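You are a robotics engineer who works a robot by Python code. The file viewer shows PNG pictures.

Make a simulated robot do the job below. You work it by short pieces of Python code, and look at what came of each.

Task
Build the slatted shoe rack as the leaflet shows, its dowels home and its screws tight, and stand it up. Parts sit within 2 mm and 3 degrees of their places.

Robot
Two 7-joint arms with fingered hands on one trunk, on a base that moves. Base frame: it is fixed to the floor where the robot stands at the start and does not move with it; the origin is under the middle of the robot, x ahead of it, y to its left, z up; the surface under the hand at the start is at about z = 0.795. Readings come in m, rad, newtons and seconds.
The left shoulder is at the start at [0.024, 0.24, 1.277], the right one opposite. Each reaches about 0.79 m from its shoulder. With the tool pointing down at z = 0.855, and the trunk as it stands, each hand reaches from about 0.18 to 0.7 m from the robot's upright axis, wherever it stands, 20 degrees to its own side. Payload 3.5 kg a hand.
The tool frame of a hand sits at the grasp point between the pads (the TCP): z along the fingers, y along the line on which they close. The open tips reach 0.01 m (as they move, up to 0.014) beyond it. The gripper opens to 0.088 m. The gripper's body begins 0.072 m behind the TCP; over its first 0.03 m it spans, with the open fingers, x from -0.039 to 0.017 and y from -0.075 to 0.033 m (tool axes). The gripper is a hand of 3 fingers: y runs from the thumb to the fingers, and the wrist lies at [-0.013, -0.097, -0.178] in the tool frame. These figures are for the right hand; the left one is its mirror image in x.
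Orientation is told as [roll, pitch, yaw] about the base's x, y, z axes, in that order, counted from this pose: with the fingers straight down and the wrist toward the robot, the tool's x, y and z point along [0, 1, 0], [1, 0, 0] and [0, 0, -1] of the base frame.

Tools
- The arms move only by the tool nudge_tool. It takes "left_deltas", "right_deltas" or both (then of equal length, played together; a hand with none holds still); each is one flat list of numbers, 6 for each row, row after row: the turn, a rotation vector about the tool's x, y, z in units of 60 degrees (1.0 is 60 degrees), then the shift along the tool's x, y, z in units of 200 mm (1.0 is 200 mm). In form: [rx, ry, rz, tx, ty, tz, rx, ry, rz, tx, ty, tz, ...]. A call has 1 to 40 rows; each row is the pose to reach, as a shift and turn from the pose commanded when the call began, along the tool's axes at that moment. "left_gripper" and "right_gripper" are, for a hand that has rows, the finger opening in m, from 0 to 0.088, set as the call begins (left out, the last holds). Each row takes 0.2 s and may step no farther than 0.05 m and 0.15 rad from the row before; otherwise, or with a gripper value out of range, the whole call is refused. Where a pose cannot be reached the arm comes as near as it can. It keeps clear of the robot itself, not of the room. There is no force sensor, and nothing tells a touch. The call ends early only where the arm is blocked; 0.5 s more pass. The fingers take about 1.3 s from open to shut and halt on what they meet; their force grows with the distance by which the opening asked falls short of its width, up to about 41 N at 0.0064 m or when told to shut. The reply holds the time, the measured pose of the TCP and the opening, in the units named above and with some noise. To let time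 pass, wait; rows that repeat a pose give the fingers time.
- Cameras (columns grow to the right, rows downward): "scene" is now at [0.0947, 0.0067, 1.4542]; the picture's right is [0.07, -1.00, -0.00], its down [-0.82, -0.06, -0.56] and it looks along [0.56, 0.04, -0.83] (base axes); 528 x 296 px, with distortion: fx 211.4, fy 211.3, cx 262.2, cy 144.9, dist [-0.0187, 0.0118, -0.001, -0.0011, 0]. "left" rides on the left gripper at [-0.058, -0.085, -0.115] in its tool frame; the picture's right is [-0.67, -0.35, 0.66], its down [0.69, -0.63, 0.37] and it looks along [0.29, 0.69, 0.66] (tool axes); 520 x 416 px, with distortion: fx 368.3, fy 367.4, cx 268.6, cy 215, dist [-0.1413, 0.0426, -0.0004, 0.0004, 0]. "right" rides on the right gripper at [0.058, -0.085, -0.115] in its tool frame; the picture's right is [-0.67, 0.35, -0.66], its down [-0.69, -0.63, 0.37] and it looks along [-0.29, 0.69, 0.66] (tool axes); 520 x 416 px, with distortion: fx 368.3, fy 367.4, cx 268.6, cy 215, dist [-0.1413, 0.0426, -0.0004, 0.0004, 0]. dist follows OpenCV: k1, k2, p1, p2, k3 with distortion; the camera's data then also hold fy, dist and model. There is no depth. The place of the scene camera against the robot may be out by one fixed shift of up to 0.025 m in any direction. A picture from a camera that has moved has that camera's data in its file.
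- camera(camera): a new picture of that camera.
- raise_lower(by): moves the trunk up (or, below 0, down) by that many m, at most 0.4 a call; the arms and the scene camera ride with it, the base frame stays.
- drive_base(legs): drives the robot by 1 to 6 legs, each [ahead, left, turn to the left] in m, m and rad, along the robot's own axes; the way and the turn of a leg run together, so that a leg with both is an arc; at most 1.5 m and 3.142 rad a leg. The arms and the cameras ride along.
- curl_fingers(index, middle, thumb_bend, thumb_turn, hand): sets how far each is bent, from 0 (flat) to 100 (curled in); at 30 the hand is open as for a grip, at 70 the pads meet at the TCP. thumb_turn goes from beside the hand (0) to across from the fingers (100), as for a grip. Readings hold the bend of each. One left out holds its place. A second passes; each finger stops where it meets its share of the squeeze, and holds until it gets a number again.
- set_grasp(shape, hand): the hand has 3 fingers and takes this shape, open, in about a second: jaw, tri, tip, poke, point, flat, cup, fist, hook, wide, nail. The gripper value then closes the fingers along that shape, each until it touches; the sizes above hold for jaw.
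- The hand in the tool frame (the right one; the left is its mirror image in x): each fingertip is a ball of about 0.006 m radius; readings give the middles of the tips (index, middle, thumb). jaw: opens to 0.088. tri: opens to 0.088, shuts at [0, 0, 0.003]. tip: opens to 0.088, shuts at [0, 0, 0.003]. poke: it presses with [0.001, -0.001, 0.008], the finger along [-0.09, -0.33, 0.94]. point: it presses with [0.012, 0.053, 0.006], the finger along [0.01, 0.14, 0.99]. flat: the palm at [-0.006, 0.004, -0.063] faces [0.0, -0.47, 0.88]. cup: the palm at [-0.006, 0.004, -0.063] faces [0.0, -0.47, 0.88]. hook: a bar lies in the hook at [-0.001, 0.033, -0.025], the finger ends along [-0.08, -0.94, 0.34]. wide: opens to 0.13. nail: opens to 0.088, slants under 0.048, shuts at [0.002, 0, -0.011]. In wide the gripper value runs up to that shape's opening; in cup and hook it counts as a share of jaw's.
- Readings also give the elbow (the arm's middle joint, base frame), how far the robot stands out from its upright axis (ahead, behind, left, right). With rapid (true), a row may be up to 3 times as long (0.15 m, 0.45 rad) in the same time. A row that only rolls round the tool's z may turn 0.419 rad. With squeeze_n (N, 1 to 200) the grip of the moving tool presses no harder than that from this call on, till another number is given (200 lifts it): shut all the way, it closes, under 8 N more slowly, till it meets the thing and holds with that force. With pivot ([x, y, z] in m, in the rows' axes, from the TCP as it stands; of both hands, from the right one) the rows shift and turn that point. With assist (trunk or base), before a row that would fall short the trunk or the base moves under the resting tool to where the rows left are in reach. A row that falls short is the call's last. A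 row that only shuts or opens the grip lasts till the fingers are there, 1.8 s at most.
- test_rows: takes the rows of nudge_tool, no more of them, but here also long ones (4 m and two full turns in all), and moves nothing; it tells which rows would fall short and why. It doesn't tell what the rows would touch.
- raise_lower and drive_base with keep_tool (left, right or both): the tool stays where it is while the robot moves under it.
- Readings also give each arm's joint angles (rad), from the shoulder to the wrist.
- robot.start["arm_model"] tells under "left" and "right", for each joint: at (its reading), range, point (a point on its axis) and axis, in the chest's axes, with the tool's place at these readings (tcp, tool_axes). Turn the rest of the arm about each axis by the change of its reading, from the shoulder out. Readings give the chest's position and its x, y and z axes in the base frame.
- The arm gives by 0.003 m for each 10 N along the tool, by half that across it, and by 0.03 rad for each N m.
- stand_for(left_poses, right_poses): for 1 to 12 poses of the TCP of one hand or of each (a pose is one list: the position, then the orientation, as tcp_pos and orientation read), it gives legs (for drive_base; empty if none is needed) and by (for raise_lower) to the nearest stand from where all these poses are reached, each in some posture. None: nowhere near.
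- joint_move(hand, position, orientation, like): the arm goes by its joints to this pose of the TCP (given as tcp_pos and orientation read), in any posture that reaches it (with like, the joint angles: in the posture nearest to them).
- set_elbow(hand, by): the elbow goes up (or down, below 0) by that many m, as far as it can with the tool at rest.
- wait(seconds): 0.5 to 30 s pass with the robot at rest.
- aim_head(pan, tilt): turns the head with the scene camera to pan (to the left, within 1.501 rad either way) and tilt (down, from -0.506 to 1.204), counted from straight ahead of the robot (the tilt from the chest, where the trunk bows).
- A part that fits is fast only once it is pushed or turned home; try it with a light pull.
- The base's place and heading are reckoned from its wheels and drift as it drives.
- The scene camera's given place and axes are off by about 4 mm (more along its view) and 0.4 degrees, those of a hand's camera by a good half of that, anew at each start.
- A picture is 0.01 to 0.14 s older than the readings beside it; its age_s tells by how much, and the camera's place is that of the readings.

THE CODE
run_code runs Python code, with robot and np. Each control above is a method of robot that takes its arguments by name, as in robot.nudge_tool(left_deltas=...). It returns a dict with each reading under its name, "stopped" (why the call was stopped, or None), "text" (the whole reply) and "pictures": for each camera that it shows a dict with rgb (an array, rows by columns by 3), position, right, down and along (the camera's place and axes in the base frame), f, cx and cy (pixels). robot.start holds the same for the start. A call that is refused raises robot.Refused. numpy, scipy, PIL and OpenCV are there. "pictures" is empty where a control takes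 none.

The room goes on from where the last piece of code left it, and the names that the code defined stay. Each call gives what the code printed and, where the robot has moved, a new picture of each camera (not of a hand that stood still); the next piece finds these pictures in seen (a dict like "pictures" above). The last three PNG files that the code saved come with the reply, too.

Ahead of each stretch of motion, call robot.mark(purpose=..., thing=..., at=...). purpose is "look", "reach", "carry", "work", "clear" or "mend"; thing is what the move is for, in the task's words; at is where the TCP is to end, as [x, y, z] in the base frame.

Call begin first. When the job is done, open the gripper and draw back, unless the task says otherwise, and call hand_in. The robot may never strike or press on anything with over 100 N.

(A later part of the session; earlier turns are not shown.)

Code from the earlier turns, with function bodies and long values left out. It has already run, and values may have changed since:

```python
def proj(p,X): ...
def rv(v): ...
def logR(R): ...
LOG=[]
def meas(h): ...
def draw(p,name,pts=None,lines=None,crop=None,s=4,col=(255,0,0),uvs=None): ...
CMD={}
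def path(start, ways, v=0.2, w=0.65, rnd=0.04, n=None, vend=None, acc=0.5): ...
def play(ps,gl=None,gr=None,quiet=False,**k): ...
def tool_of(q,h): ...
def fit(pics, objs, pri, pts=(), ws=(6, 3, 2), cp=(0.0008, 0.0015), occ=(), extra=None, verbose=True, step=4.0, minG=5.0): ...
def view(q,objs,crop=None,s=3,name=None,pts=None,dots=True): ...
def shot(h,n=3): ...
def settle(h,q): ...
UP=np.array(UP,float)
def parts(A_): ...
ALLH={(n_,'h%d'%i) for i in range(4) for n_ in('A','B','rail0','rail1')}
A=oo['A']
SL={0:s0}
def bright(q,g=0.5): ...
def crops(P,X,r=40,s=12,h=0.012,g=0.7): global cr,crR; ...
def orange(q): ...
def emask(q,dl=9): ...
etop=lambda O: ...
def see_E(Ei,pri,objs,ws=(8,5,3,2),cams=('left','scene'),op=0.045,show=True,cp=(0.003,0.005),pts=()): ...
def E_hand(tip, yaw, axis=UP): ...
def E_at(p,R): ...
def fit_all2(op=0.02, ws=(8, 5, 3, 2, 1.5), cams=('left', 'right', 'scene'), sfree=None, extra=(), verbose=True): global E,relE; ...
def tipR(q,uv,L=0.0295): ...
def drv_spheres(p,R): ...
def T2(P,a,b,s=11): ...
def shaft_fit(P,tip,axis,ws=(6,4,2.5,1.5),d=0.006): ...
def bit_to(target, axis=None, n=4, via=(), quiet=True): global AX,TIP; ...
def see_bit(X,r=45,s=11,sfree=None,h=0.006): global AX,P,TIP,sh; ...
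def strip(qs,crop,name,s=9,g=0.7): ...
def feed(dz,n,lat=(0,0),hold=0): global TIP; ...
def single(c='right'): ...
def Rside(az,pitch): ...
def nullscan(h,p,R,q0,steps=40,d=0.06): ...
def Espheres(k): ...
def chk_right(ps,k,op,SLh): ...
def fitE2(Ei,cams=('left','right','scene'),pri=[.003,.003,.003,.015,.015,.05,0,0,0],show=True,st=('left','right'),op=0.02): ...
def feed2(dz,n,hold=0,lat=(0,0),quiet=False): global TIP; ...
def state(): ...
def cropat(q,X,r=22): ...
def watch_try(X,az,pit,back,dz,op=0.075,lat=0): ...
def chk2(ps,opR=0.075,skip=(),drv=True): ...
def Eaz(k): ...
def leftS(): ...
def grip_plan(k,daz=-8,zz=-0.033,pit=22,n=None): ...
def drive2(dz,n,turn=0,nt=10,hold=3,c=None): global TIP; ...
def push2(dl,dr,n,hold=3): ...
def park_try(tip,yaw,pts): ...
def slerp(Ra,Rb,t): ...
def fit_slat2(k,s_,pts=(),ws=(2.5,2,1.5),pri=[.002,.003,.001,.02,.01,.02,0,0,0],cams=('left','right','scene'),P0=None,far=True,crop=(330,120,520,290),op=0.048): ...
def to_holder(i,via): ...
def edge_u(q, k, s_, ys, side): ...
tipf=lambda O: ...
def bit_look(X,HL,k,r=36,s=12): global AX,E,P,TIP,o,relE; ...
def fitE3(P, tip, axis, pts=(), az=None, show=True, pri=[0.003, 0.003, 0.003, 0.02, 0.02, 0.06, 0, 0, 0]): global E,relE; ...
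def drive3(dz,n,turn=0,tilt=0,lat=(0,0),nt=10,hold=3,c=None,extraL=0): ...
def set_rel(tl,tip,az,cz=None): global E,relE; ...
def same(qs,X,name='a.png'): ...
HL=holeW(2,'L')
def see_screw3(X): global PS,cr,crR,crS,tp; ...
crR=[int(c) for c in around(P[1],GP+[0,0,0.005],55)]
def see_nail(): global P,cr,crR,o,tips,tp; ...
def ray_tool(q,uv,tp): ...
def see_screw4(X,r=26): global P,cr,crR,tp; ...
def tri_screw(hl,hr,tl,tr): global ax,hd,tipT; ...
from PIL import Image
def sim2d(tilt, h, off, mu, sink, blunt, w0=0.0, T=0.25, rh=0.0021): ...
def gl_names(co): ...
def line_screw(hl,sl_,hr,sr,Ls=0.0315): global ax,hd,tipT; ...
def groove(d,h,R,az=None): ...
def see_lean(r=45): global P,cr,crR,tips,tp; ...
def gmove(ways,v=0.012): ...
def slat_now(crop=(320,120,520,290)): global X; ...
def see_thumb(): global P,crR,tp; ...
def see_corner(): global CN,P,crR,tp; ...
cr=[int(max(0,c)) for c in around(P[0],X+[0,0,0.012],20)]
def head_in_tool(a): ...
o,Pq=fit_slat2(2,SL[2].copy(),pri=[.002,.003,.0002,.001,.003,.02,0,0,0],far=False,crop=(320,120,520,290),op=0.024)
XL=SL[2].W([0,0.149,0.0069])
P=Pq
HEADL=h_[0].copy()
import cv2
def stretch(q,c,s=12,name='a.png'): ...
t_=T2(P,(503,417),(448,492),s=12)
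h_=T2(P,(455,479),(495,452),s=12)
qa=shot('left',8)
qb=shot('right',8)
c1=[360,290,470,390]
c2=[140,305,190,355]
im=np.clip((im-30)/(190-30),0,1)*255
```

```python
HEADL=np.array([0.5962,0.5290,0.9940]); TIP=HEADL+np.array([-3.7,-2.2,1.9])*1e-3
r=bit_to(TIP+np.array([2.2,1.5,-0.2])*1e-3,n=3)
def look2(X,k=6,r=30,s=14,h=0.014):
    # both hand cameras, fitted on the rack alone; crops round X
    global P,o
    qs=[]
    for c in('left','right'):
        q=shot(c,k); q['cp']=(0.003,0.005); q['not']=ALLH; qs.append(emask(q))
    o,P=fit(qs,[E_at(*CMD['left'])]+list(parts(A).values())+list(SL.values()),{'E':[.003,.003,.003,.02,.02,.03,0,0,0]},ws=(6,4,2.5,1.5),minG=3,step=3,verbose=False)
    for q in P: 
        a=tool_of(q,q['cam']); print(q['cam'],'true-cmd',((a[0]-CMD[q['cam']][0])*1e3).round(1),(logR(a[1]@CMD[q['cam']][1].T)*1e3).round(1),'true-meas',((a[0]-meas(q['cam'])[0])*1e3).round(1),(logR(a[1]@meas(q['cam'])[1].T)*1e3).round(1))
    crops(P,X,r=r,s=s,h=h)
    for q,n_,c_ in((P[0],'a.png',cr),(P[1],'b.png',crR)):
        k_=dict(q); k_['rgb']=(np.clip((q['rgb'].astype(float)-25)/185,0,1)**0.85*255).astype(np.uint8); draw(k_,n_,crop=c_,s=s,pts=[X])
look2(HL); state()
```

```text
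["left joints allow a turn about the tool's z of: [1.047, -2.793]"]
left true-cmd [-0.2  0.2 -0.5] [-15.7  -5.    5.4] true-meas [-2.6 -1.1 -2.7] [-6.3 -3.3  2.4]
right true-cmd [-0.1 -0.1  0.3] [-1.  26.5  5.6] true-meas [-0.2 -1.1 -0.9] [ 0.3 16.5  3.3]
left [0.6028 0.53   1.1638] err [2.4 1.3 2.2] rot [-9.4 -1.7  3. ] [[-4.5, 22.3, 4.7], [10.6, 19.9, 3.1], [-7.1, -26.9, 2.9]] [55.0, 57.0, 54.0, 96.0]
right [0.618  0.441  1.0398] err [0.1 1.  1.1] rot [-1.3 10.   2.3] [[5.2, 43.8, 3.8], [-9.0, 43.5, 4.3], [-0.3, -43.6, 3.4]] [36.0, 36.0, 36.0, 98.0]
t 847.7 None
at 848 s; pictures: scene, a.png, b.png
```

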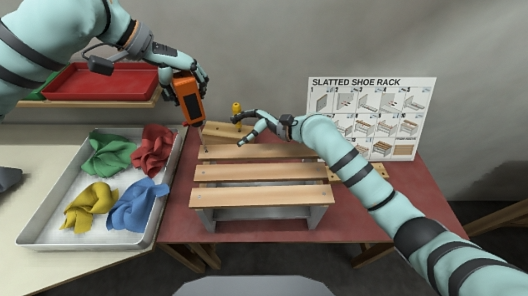

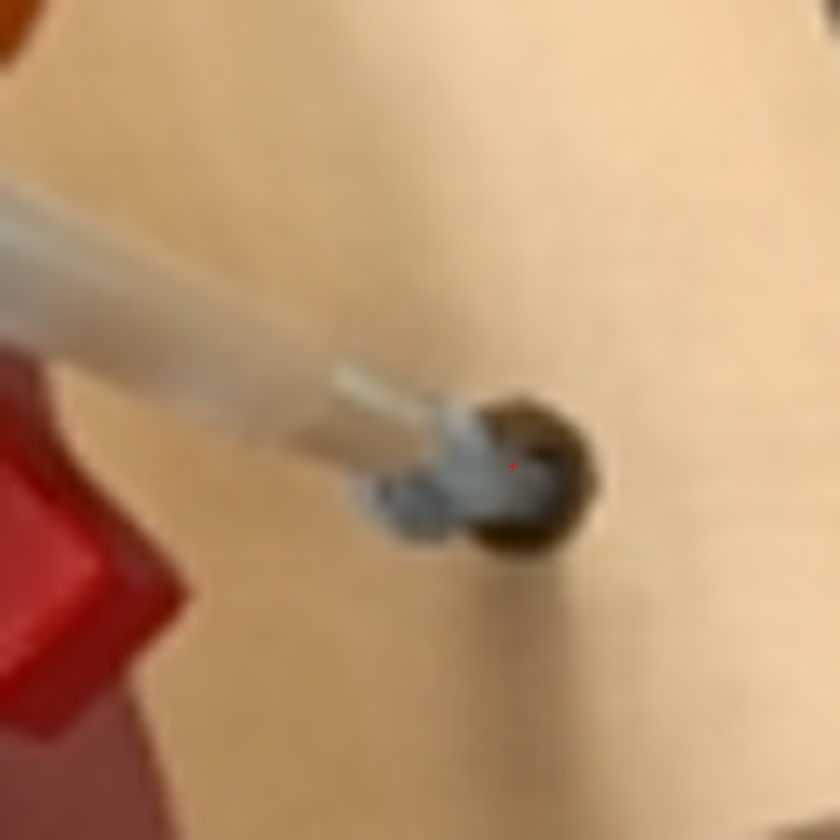

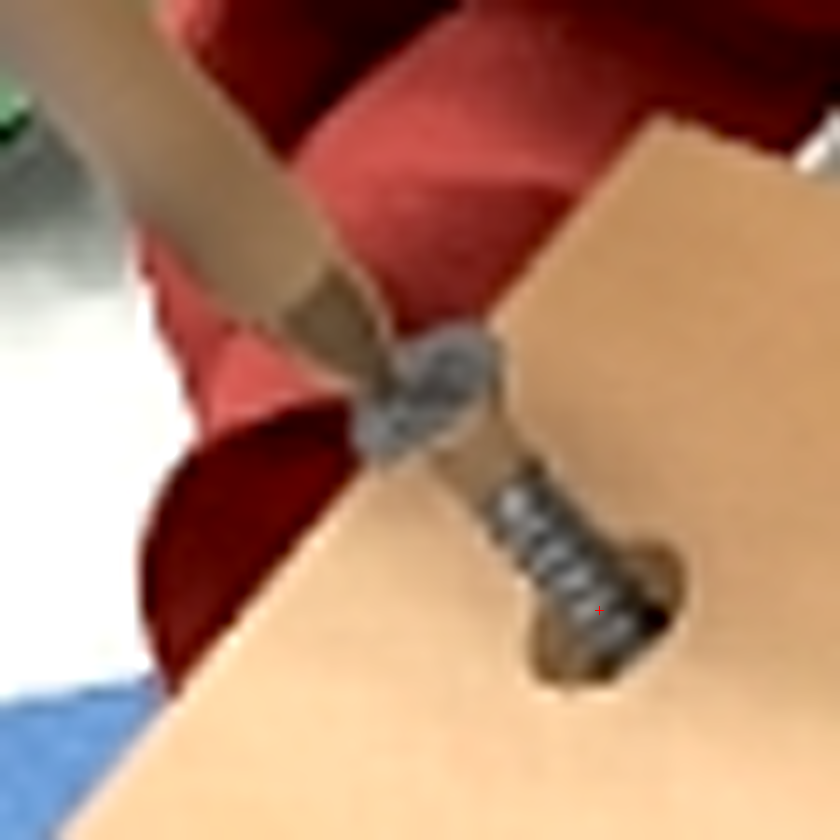

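```python
TIP=HEADL+np.array([-1.5,-0.5,1.7])*1e-3
r=bit_to(HEADL+np.array([-0.1,0,-1.5])*1e-3,n=4,via=[HEADL+np.array([-0.1,0,1.0])*1e-3])
look2(HL); state()
```

```text
["left joints allow a turn about the tool's z of: [1.047, -2.793]"]
left true-cmd [0.2 0.8 0.1] [-16.4  -5.4   5.1] true-meas [-2.2 -0.9 -2.1] [-6.6 -4.6  3.1]
right true-cmd [-0.6 -0.1  0.4] [-0.6 26.1  5.9] true-meas [-0.1 -1.  -0.9] [ 0.6 16.1  3.5]
left [0.6042 0.5309 1.1606] err [2.4 1.7 2.2] rot [-9.7 -0.8  2. ] [[-4.5, 22.3, 4.7], [10.6, 19.9, 3.1], [-7.1, -26.9, 2.9]] [55.0, 57.0, 54.0, 96.0]
right [0.6175 0.4409 1.0399] err [-0.4  0.9  1.2] rot [-1.3 10.   2.3] [[5.2, 43.8, 3.8], [-9.0, 43.5, 4.3], [-0.3, -43.6, 3.4]] [36.0, 36.0, 36.0, 98.0]
t 848.9 None
at 849 s; pictures: scene, a.png, b.png
```

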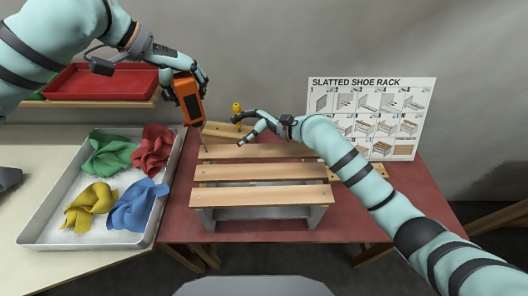

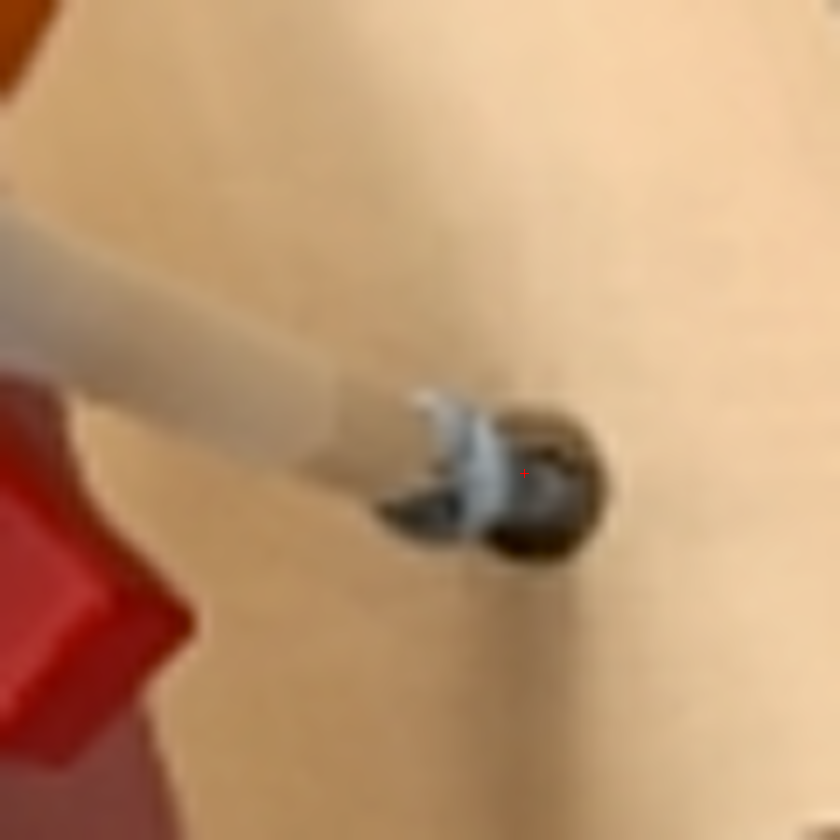

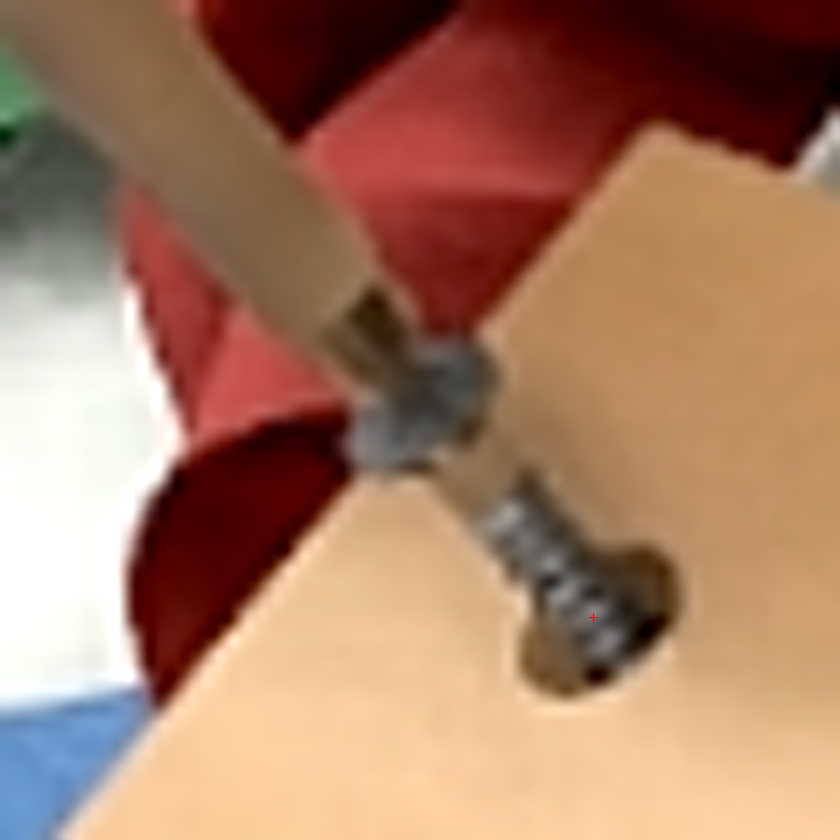

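```python
tl=settle('left',P[0])
TIP=HEADL+np.array([-0.1,0.2,-1.2])*1e-3
c_=tl[0]+tl[1]@[-0.005,-0.0033,0]; AX=(c_-TIP)/np.linalg.norm(c_-TIP); print(AX*1e3, np.linalg.norm(c_-TIP))
r=bit_to(np.r_[HL[:2]+[0.0004,0.0003],HEADL[2]-0.0095],axis=UP,n=9,via=[np.r_[HL[:2]+[0.0004,0.0003],HEADL[2]-0.0035]])
look2(HL); state()
```

```text
left true-cmd mm [0.2 0.8 0.1] mrad [-16.4  -5.4   5.1]
[  0.2881  13.4192 999.9099] 0.1656143834456064
["left joints allow a turn about the tool's z of: [1.047, -2.793]"]
left true-cmd [ 0.8 -1.4  4.7] [-17.5   2.6   8.1] true-meas [-0.1 -0.9 -1.8] [-5.4  4.3  3. ]
right true-cmd [-1.8  1.5  0.5] [-5.  12.   6.2] true-meas [-2.   1.4 -0.5] [-3.7  2.1  3.9]
left [0.6021 0.5254 1.1567] err [ 0.9 -0.6  6.5] rot [-12.   -1.8   5.1] [[-4.9, 21.4, 3.3], [8.7, 20.4, 3.2], [-7.6, -27.0, 3.4]] [56.0, 58.0, 55.0, 96.0]
right [0.6181 0.4401 1.0397] err [0.1 0.1 1. ] rot [-1.3 10.   2.3] [[5.2, 43.8, 3.8], [-9.0, 43.5, 4.3], [-0.3, -43.6, 3.4]] [36.0, 36.0, 36.0, 98.0]
t 851.1 None
at 854 s; pictures: scene, left, a.png, b.png
```

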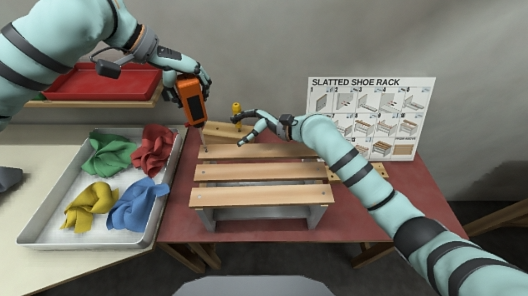

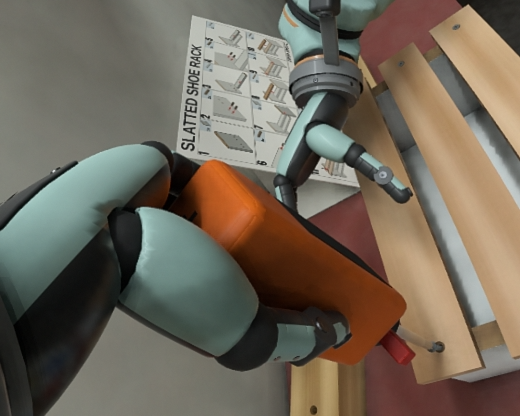

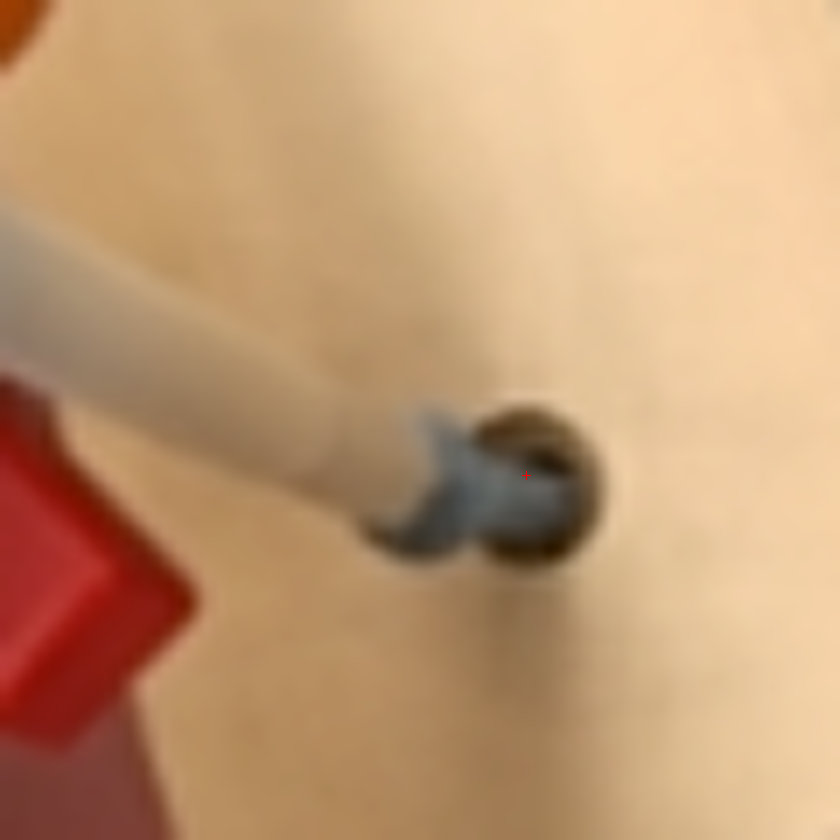

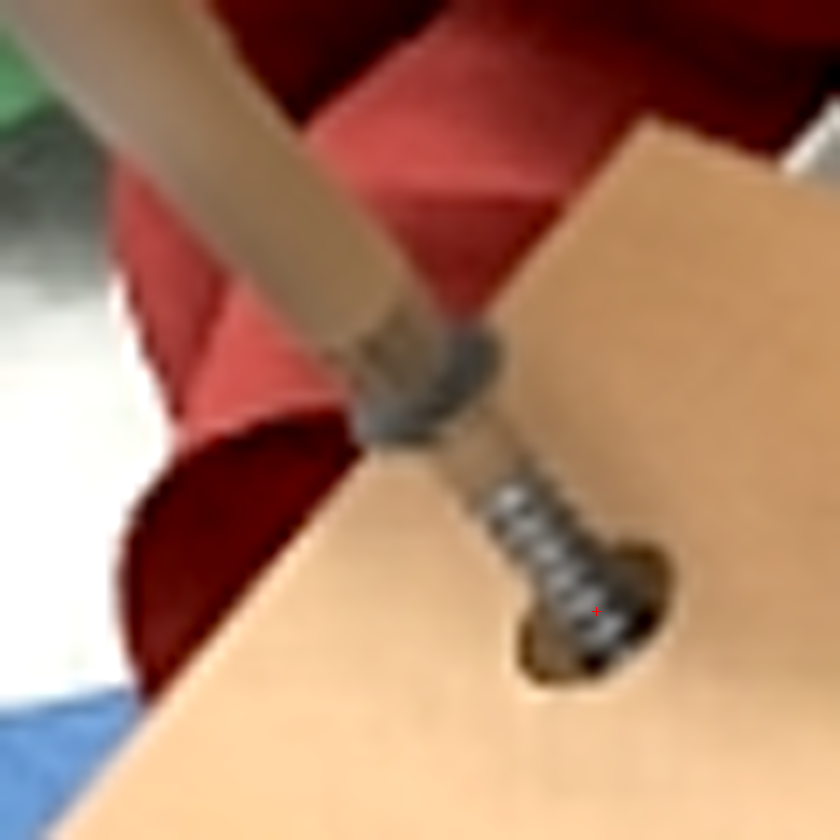

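```python
h_=T2(P,(412,485),(425,385),s=14); print(h_,(h_[0]-HL)*1e3, (XL-HL)*1e3)
qs=[shot('right',1) for i in range(4)]; ql=[shot('left',1) for i in range(4)]
ims=[np.array(draw(bright(q,0.7),None,crop=[crR[0]+12,crR[1]+10,crR[2]-6,crR[3]-6],s=10)) for q in qs]
iml=[np.array(draw(bright(q,0.7),None,crop=[cr[0]+12,cr[1]+10,cr[2]-6,cr[3]-6],s=10)) for q in ql]
Image.fromarray(np.concatenate([np.concatenate(ims,1),np.concatenate(iml,1)],0)).save('a.png')
```

```text
(array([0.5967, 0.529 , 0.994 ]), [0.0002, 0.0002]) [ 1.6654  1.9567 14.4893] [ 0.0076  0.5491 -0.2584]
at 859 s; pictures: a.png
```

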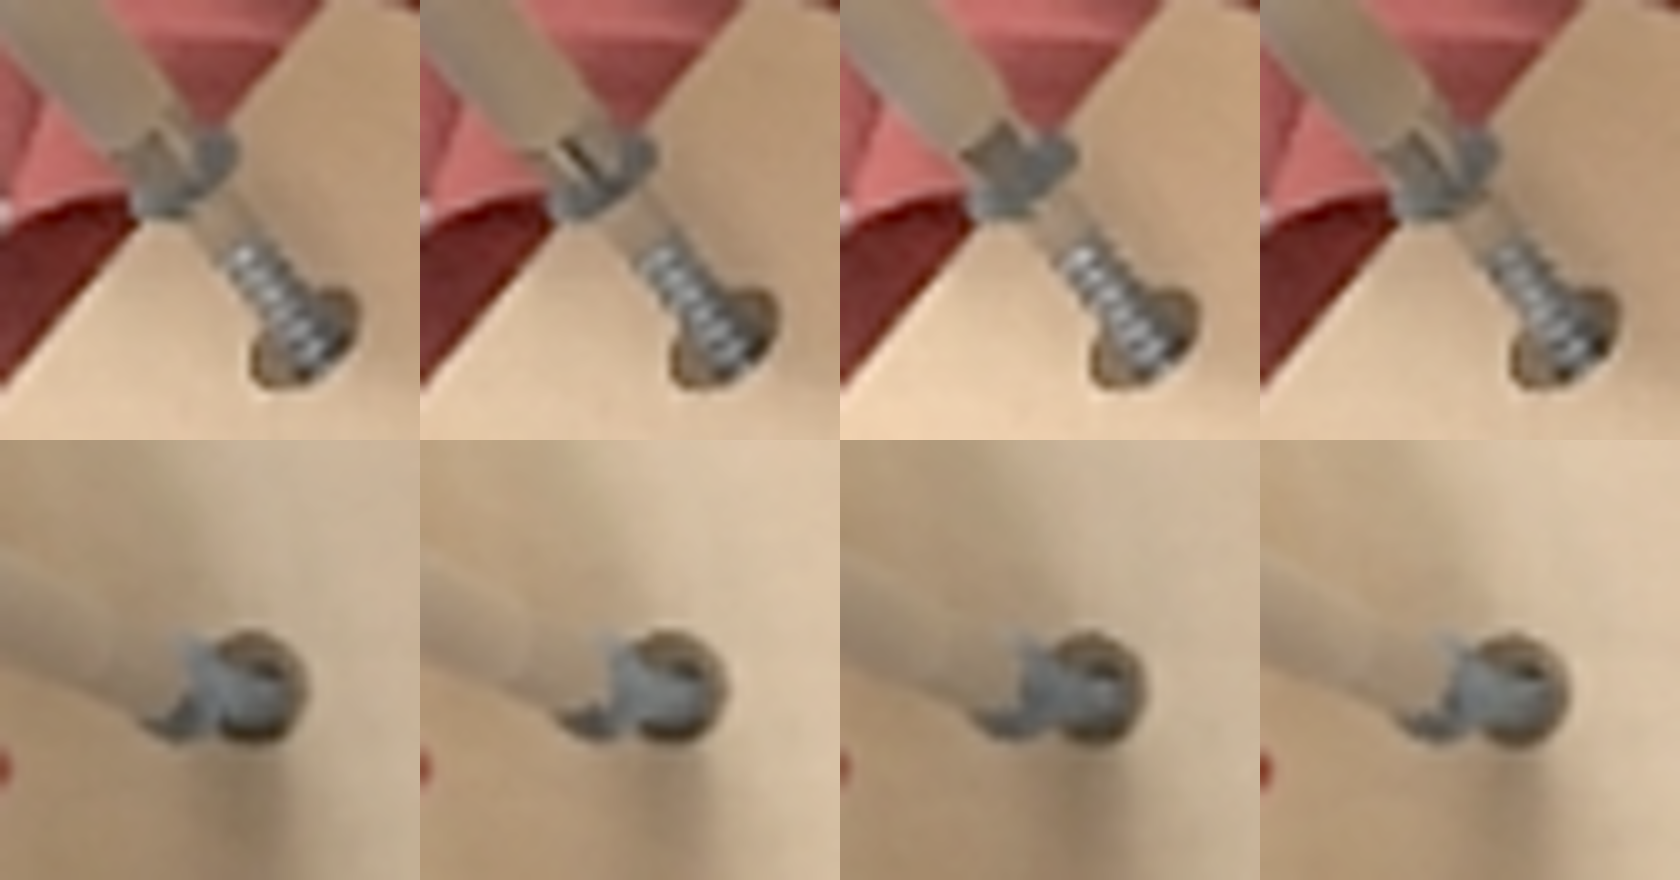

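```python
p0,R0=CMD['left']; L_=0.165
d_tip=np.array([-0.003,-0.0033,0]); d_hand=np.array([-0.0012,-0.0005,-0.001])
w=np.cross(np.array([0,0,-L_]),(d_tip-d_hand)*[1,1,0])/L_**2
print(w, np.cross(w,[0,0,-L_]))
r=play({'left':path((p0,R0),[(p0+d_hand,rv(w)@R0)],n=7)},quiet=True)
look2(HL,k=3); state()
```

```text
[-0.017   0.0109  0.    ] [-0.0018 -0.0028 -0.    ]
["left joints allow a turn about the tool's z of: [1.047, -2.793]"]
left true-cmd [ 0.6 -1.5  4.3] [-9.5 -9.6  1.2] true-meas [-2.8 -0.  -1.4] [-4.2  1.5  5.1]
right true-cmd [-1.4  1.   0.3] [-1.6 16.1  8. ] true-meas [-1.7  0.8 -0.9] [-0.3  6.1  5.7]
left [0.6034 0.524  1.1548] err [ 3.4 -1.5  5.6] rot [ -5.3 -11.   -3.9] [[-4.7, 22.0, 2.9], [8.7, 20.4, 3.2], [-7.2, -28.0, 2.3]] [56.0, 58.0, 55.0, 96.0]
right [0.6183 0.4402 1.0398] err [0.3 0.2 1.1] rot [-1.3 10.   2.3] [[5.2, 43.8, 3.8], [-9.0, 43.5, 4.3], [-0.3, -43.6, 3.4]] [36.0, 36.0, 36.0, 98.0]
t 862.4 None
at 864 s; pictures: scene, a.png, b.png
```

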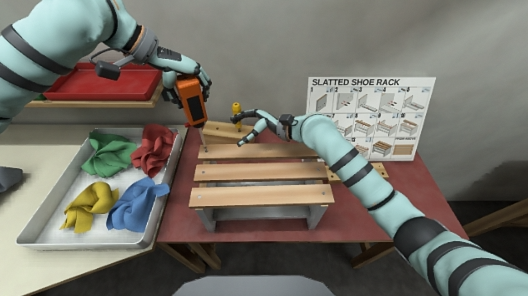

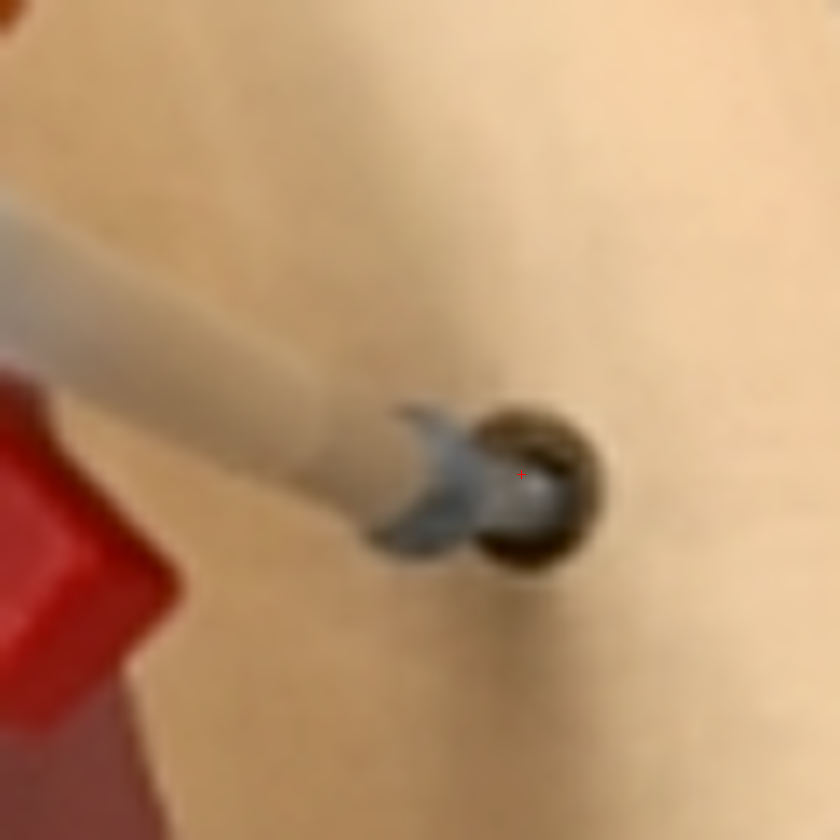

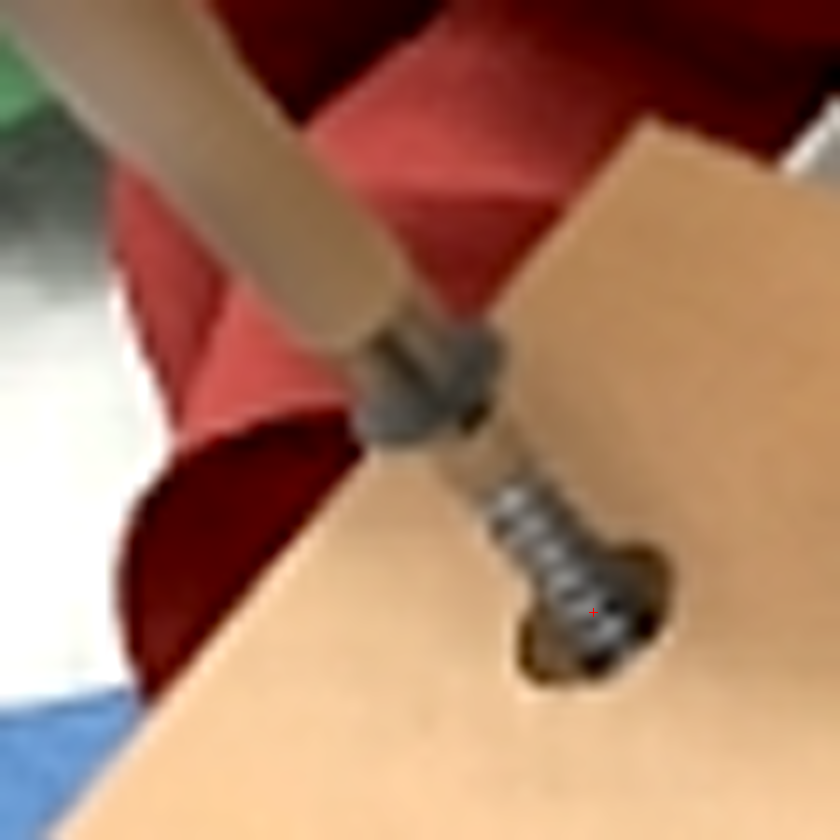

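```python
tl2=tool_of(P[0],'left')
h_=T2(P,(412,482),(425,385),s=14); print(h_,(h_[0]-HL)*1e3)
tipnow=h_[0]-[0,0,0.003]
tip0=np.array([0.5962,0.5292,0.9928])
ih0=(tip0-tl[0])@tl[1]; ih1=(tipnow-tl2[0])@tl2[1]; print('in hand then',ih0*1e3,'now',ih1*1e3)
Rfree=rv(np.array([-0.016,-0.005,0.005]))@CMD['left'][1]
for ih in(ih0,ih1): print('free tip - HL',(CMD['left'][0]+Rfree@ih-HL)*1e3)
print('hand true',tl2[0],'grip centre - HL',(tl2[0]+tl2[1]@[-0.005,-0.0033,0]-HL)*1e3)
print(cr)
```

```text
(array([0.5966, 0.529 , 0.9938]), [0.0, 0.0]) [ 1.6178  1.9269 14.355 ]
in hand then [ -3.7349  -7.6239 165.5531] now [  0.6687 -11.5119 162.3252]
free tip - HL [-2.562  -2.9569  4.0913]
free tip - HL [0.2468 2.3529 7.0651]
hand true [0.6006 0.524  1.1534] grip centre - HL [ -0.1869  -1.6831 173.9366]
[401, 315, 461, 375]
at 864 s; pictures: none, as the robot has not moved
```

```python
p0,R0=CMD['left']
r=play({'left':path((p0,R0),[(p0+[0,0,0.0045],R0)],n=4)},quiet=True)
look2(HL,k=4); state()
```

```text
["left joints allow a turn about the tool's z of: [1.047, -2.793]"]
left true-cmd [ 1.1 -0.6  0.1] [-11.4  -9.4   0.1] true-meas [-0.3 -2.3 -1.6] [-5.8  0.8  4.1]
right true-cmd [-0.7  1.2  0.2] [-3.8 19.1  7.2] true-meas [-0.9 -0.4 -0.7] [-2.5  9.2  4.8]
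left [0.6014 0.5271 1.1553] err [1.4 1.7 1.6] rot [ -5.6 -10.1  -3.9] [[-4.7, 22.0, 2.9], [8.7, 20.4, 3.2], [-6.7, -27.6, 1.5]] [56.0, 57.0, 55.0, 96.0]
right [0.6181 0.4416 1.0396] err [0.2 1.6 0.9] rot [-1.3 10.   2.3] [[5.2, 43.8, 3.8], [-9.0, 43.5, 4.3], [-0.3, -43.6, 3.4]] [36.0, 36.0, 36.0, 98.0]
t 867.0 None
at 867 s; pictures: scene, a.png, b.png
```

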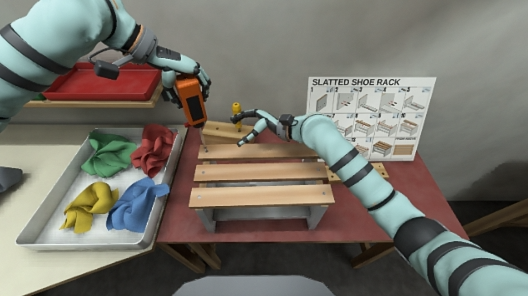

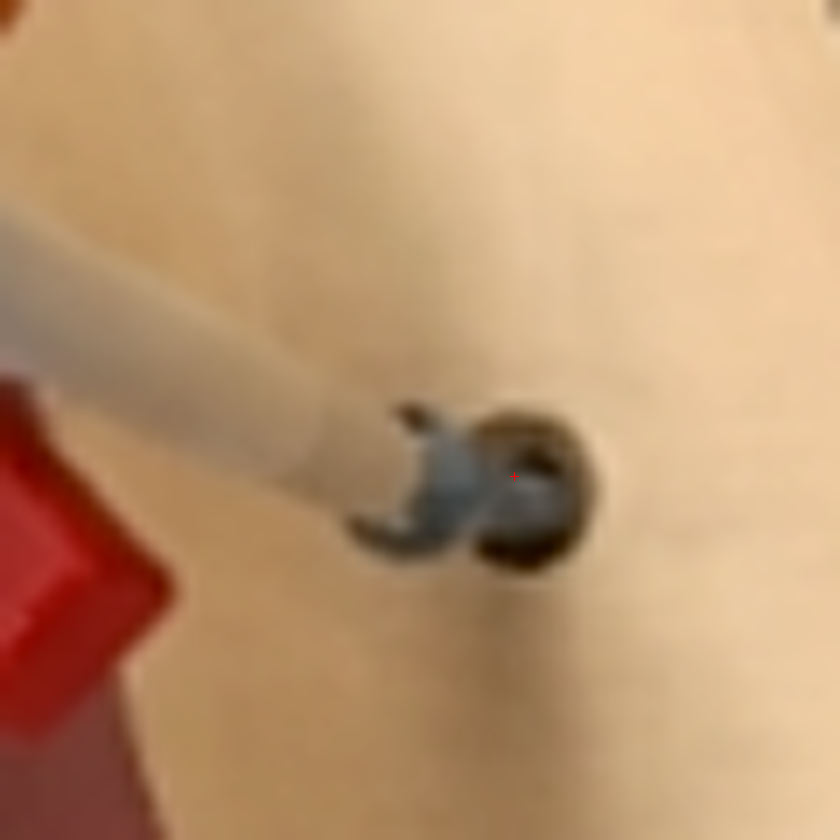

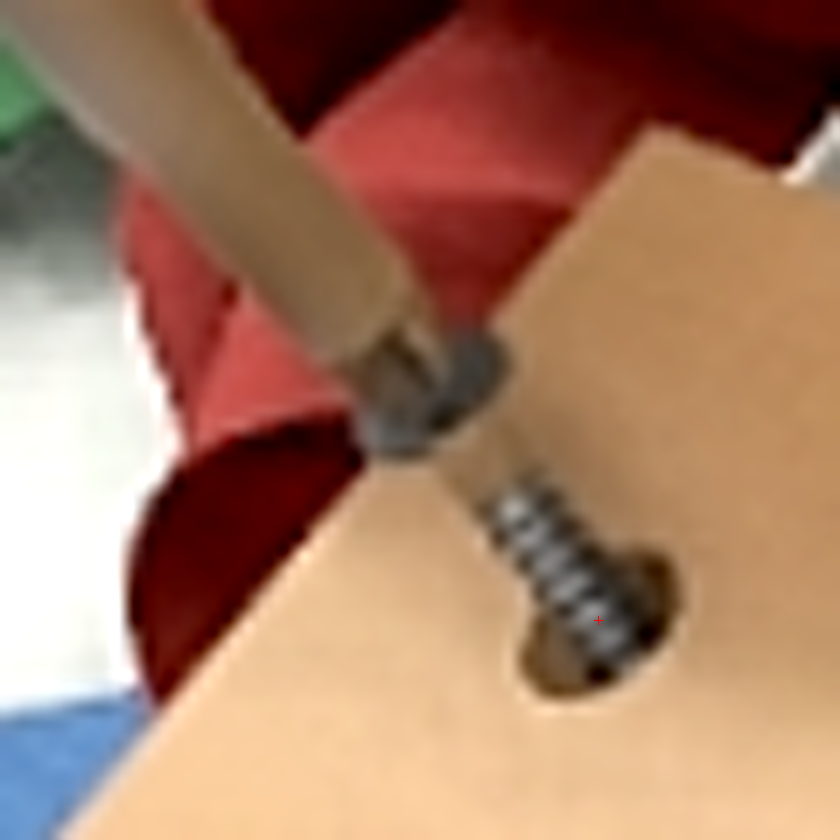

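```python
p0,R0=CMD['left']
d_tip=np.array([-0.002,-0.0024,0]); d_hand=np.array([-0.0008,0,0])
w=np.cross(np.array([0,0,-L_]),(d_tip-d_hand)*[1,1,0])/L_**2
r=play({'left':path((p0,R0),[(p0+d_hand,rv(w)@R0)],n=4)},quiet=True)
look2(HL,k=4); state()
```

```text
["left joints allow a turn about the tool's z of: [1.047, -2.793]"]
left true-cmd [ 0.6 -0.2  0.1] [-12.1  -8.6  -0.4] true-meas [-2.7 -1.3 -0.9] [-5.6  1.6  3.7]
right true-cmd [-0.7  1.1  0.2] [-4.2 19.   6.8] true-meas [-1.  -0.5 -0.6] [-2.9  9.   4.4]
left [0.6025 0.5265 1.1547] err [3.3 1.  1. ] rot [ -6.4 -10.2  -4.2] [[-3.8, 22.4, 3.8], [8.7, 20.4, 3.2], [-6.2, -27.9, 1.9]] [56.0, 57.0, 55.0, 96.0]
right [0.6182 0.4416 1.0395] err [0.3 1.6 0.8] rot [-1.3 10.   2.3] [[5.2, 43.8, 3.8], [-9.0, 43.5, 4.3], [-0.3, -43.6, 3.4]] [36.0, 36.0, 36.0, 98.0]
t 868.0 None
at 868 s; pictures: scene, a.png, b.png
```

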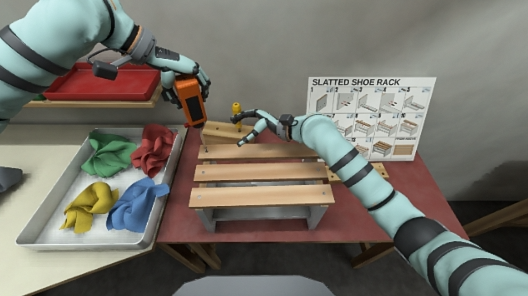

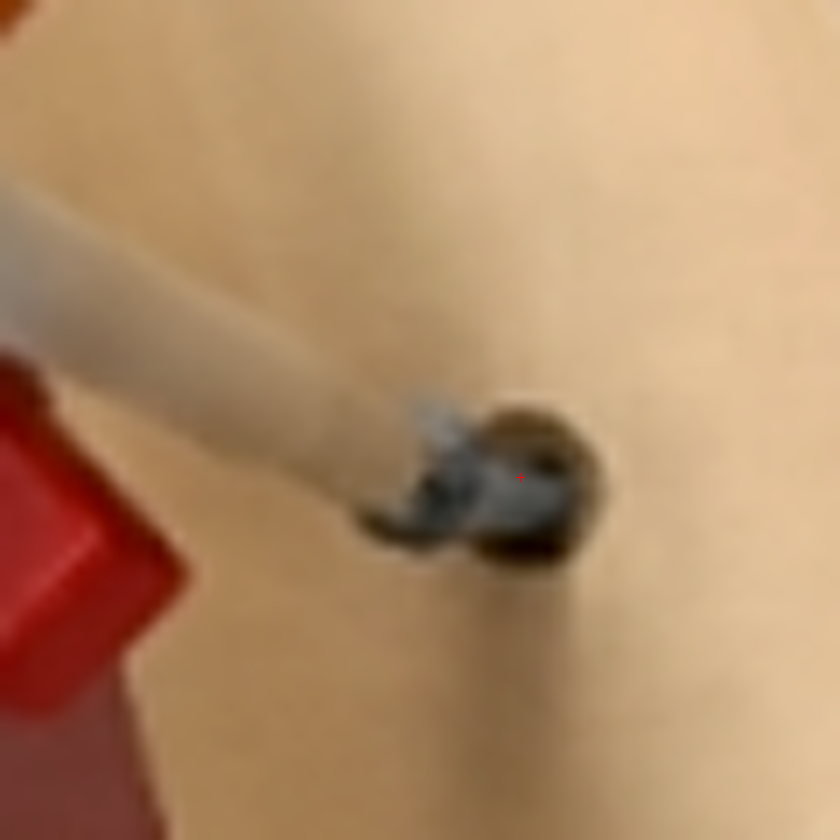

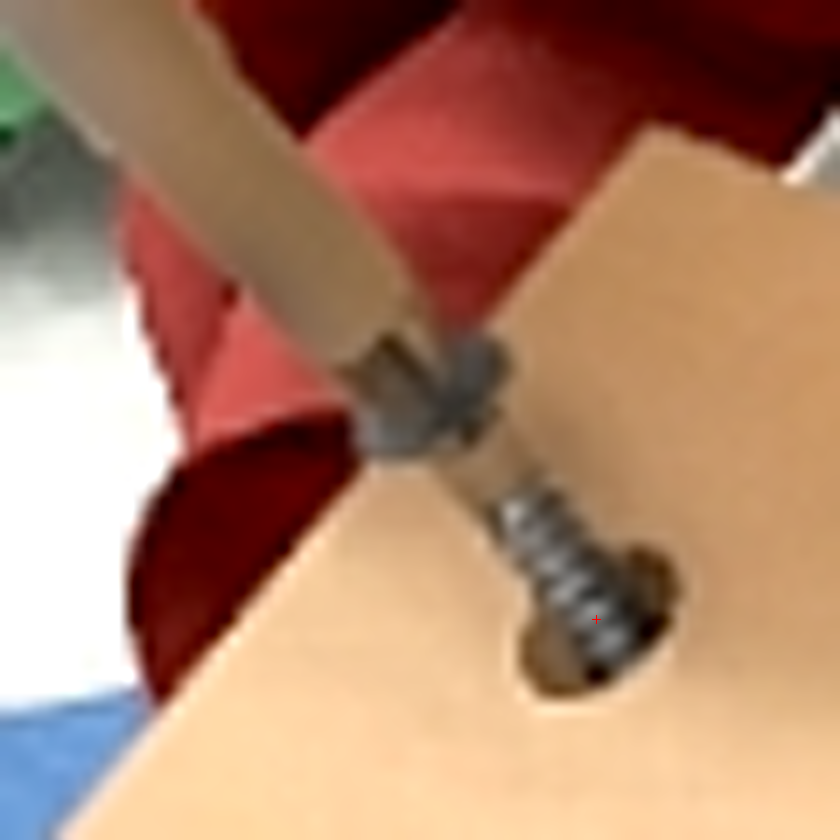

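```python
tl3=tool_of(P[0],'left'); h_=T2(P,(415,474),(431,398),s=14); print((h_[0]-HL)*1e3,'in hand',(h_[0]-[0,0,0.003]-tl3[0])@tl3[1]*1e3)
p0,R0=CMD['left']
r=play({'left':path((p0,R0),[(p0+[0,0,0.002],R0)],n=3)},quiet=True)
look2(HL,k=4); state()
```

```text
[ 1.4217  1.6423 14.1832] in hand [  2.9495 -12.0141 162.7208]
["left joints allow a turn about the tool's z of: [1.047, -2.793]"]
left true-cmd [ 0.4  0.5 -0.9] [-15.3  -8.3  -0.4] true-meas [-1.7 -2.7 -2.2] [-4.7 -0.8  3.9]
right true-cmd [-0.6  1.4 -0.1] [-1.5 17.2  7.8] true-meas [-0.8 -0.4 -0.9] [-0.2  7.3  5.5]
left [0.6013 0.5286 1.157 ] err [2.1 3.1 1.3] rot [-10.6  -7.5  -4.3] [[-3.8, 22.4, 3.8], [8.7, 20.4, 3.2], [-7.1, -26.5, 2.0]] [55.0, 57.0, 55.0, 96.0]
right [0.6182 0.4418 1.0395] err [0.3 1.8 0.8] rot [-1.3 10.   2.3] [[5.2, 43.8, 3.8], [-9.0, 43.5, 4.3], [-0.3, -43.6, 3.4]] [36.0, 36.0, 36.0, 98.0]
t 868.9 None
at 869 s; pictures: scene, a.png, b.png
```

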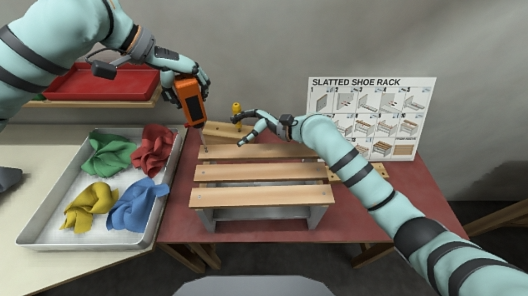

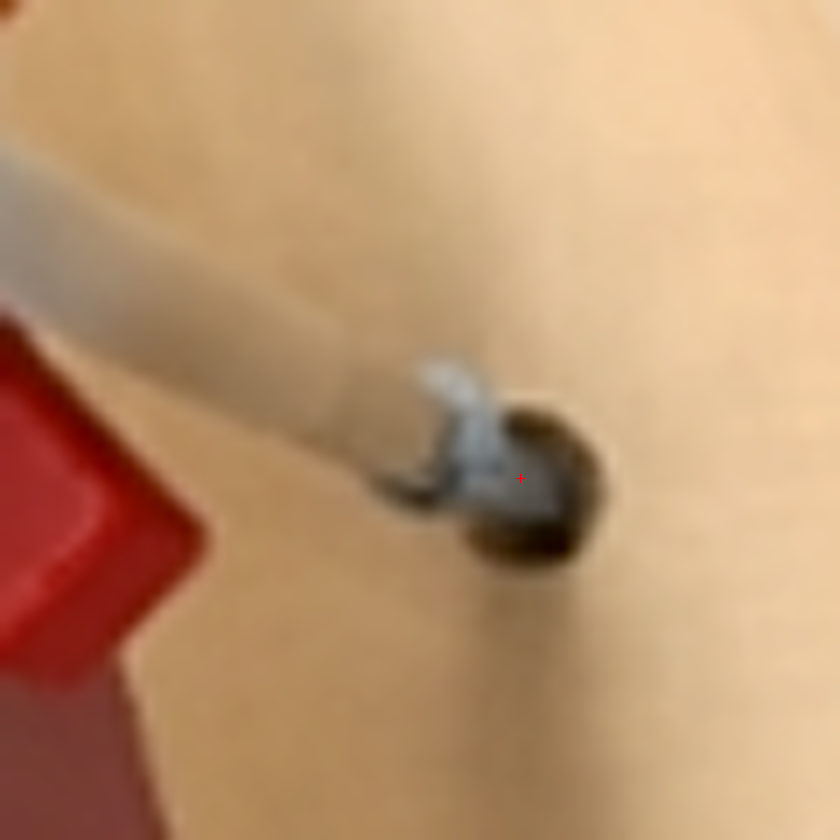

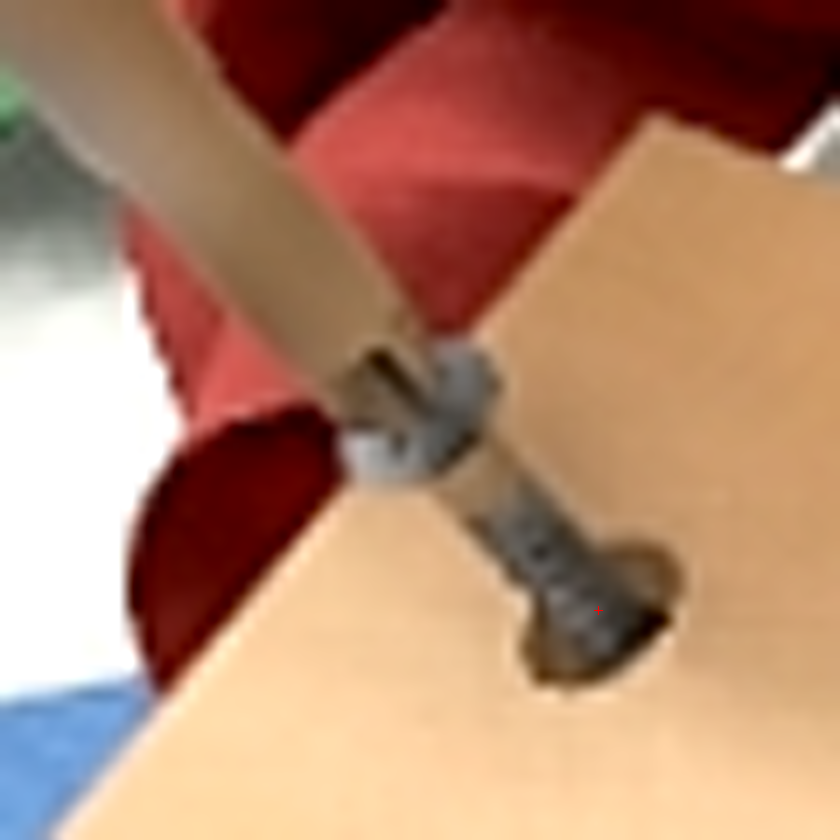

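```python
tl3=tool_of(P[0],'left'); h_=T2(P,(428,437),(420,414),s=14); print(h_,(h_[0]-HL)*1e3,'in hand',(h_[0]-[0,0,0.003]-tl3[0])@tl3[1]*1e3)
print('grip centre - HL',(tl3[0]+tl3[1]@[-0.005,-0.0033,0]-HL)*1e3)
```

```text
(array([0.595 , 0.5272, 0.9944]), [0.0, 0.0]) [ 0.0043  0.1752 14.9357] in hand [  1.3154 -10.8812 163.0427]
grip centre - HL [ -1.2273   0.2931 175.272 ]
at 869 s; pictures: none, as the robot has not moved
```

```python
p0,R0=CMD['left']
r=play({'left':path((p0,R0),[(p0+[0.0003,0.0003,-0.0085],R0)],n=6)},quiet=True)
look2(HL,k=3); state()
```

```text
["left joints allow a turn about the tool's z of: [1.047, -2.793]"]
left true-cmd [ 0.8 -0.5  4.2] [-14.1  -9.1   2.9] true-meas [-0.4  0.4 -2.6] [-5.1 -0.1  2.1]
right true-cmd [-1.3  1.2  0.2] [-0.6 12.5  7.4] true-meas [-1.1 -0.2 -0.8] [0.7 2.5 5. ]
left [0.6007 0.5249 1.154 ] err [ 1.2 -0.9  6.8] rot [-9.  -9.   0.8] [[-3.6, 21.4, 4.3], [8.9, 19.4, 2.7], [-7.7, -28.3, 2.2]] [56.0, 58.0, 55.0, 95.0]
right [0.6177 0.4414 1.0396] err [-0.3  1.4  0.9] rot [-1.3 10.   2.3] [[5.2, 43.8, 3.8], [-9.0, 43.5, 4.3], [-0.3, -43.6, 3.4]] [36.0, 36.0, 36.0, 98.0]
t 870.6 None
at 872 s; pictures: scene, left, a.png, b.png
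```

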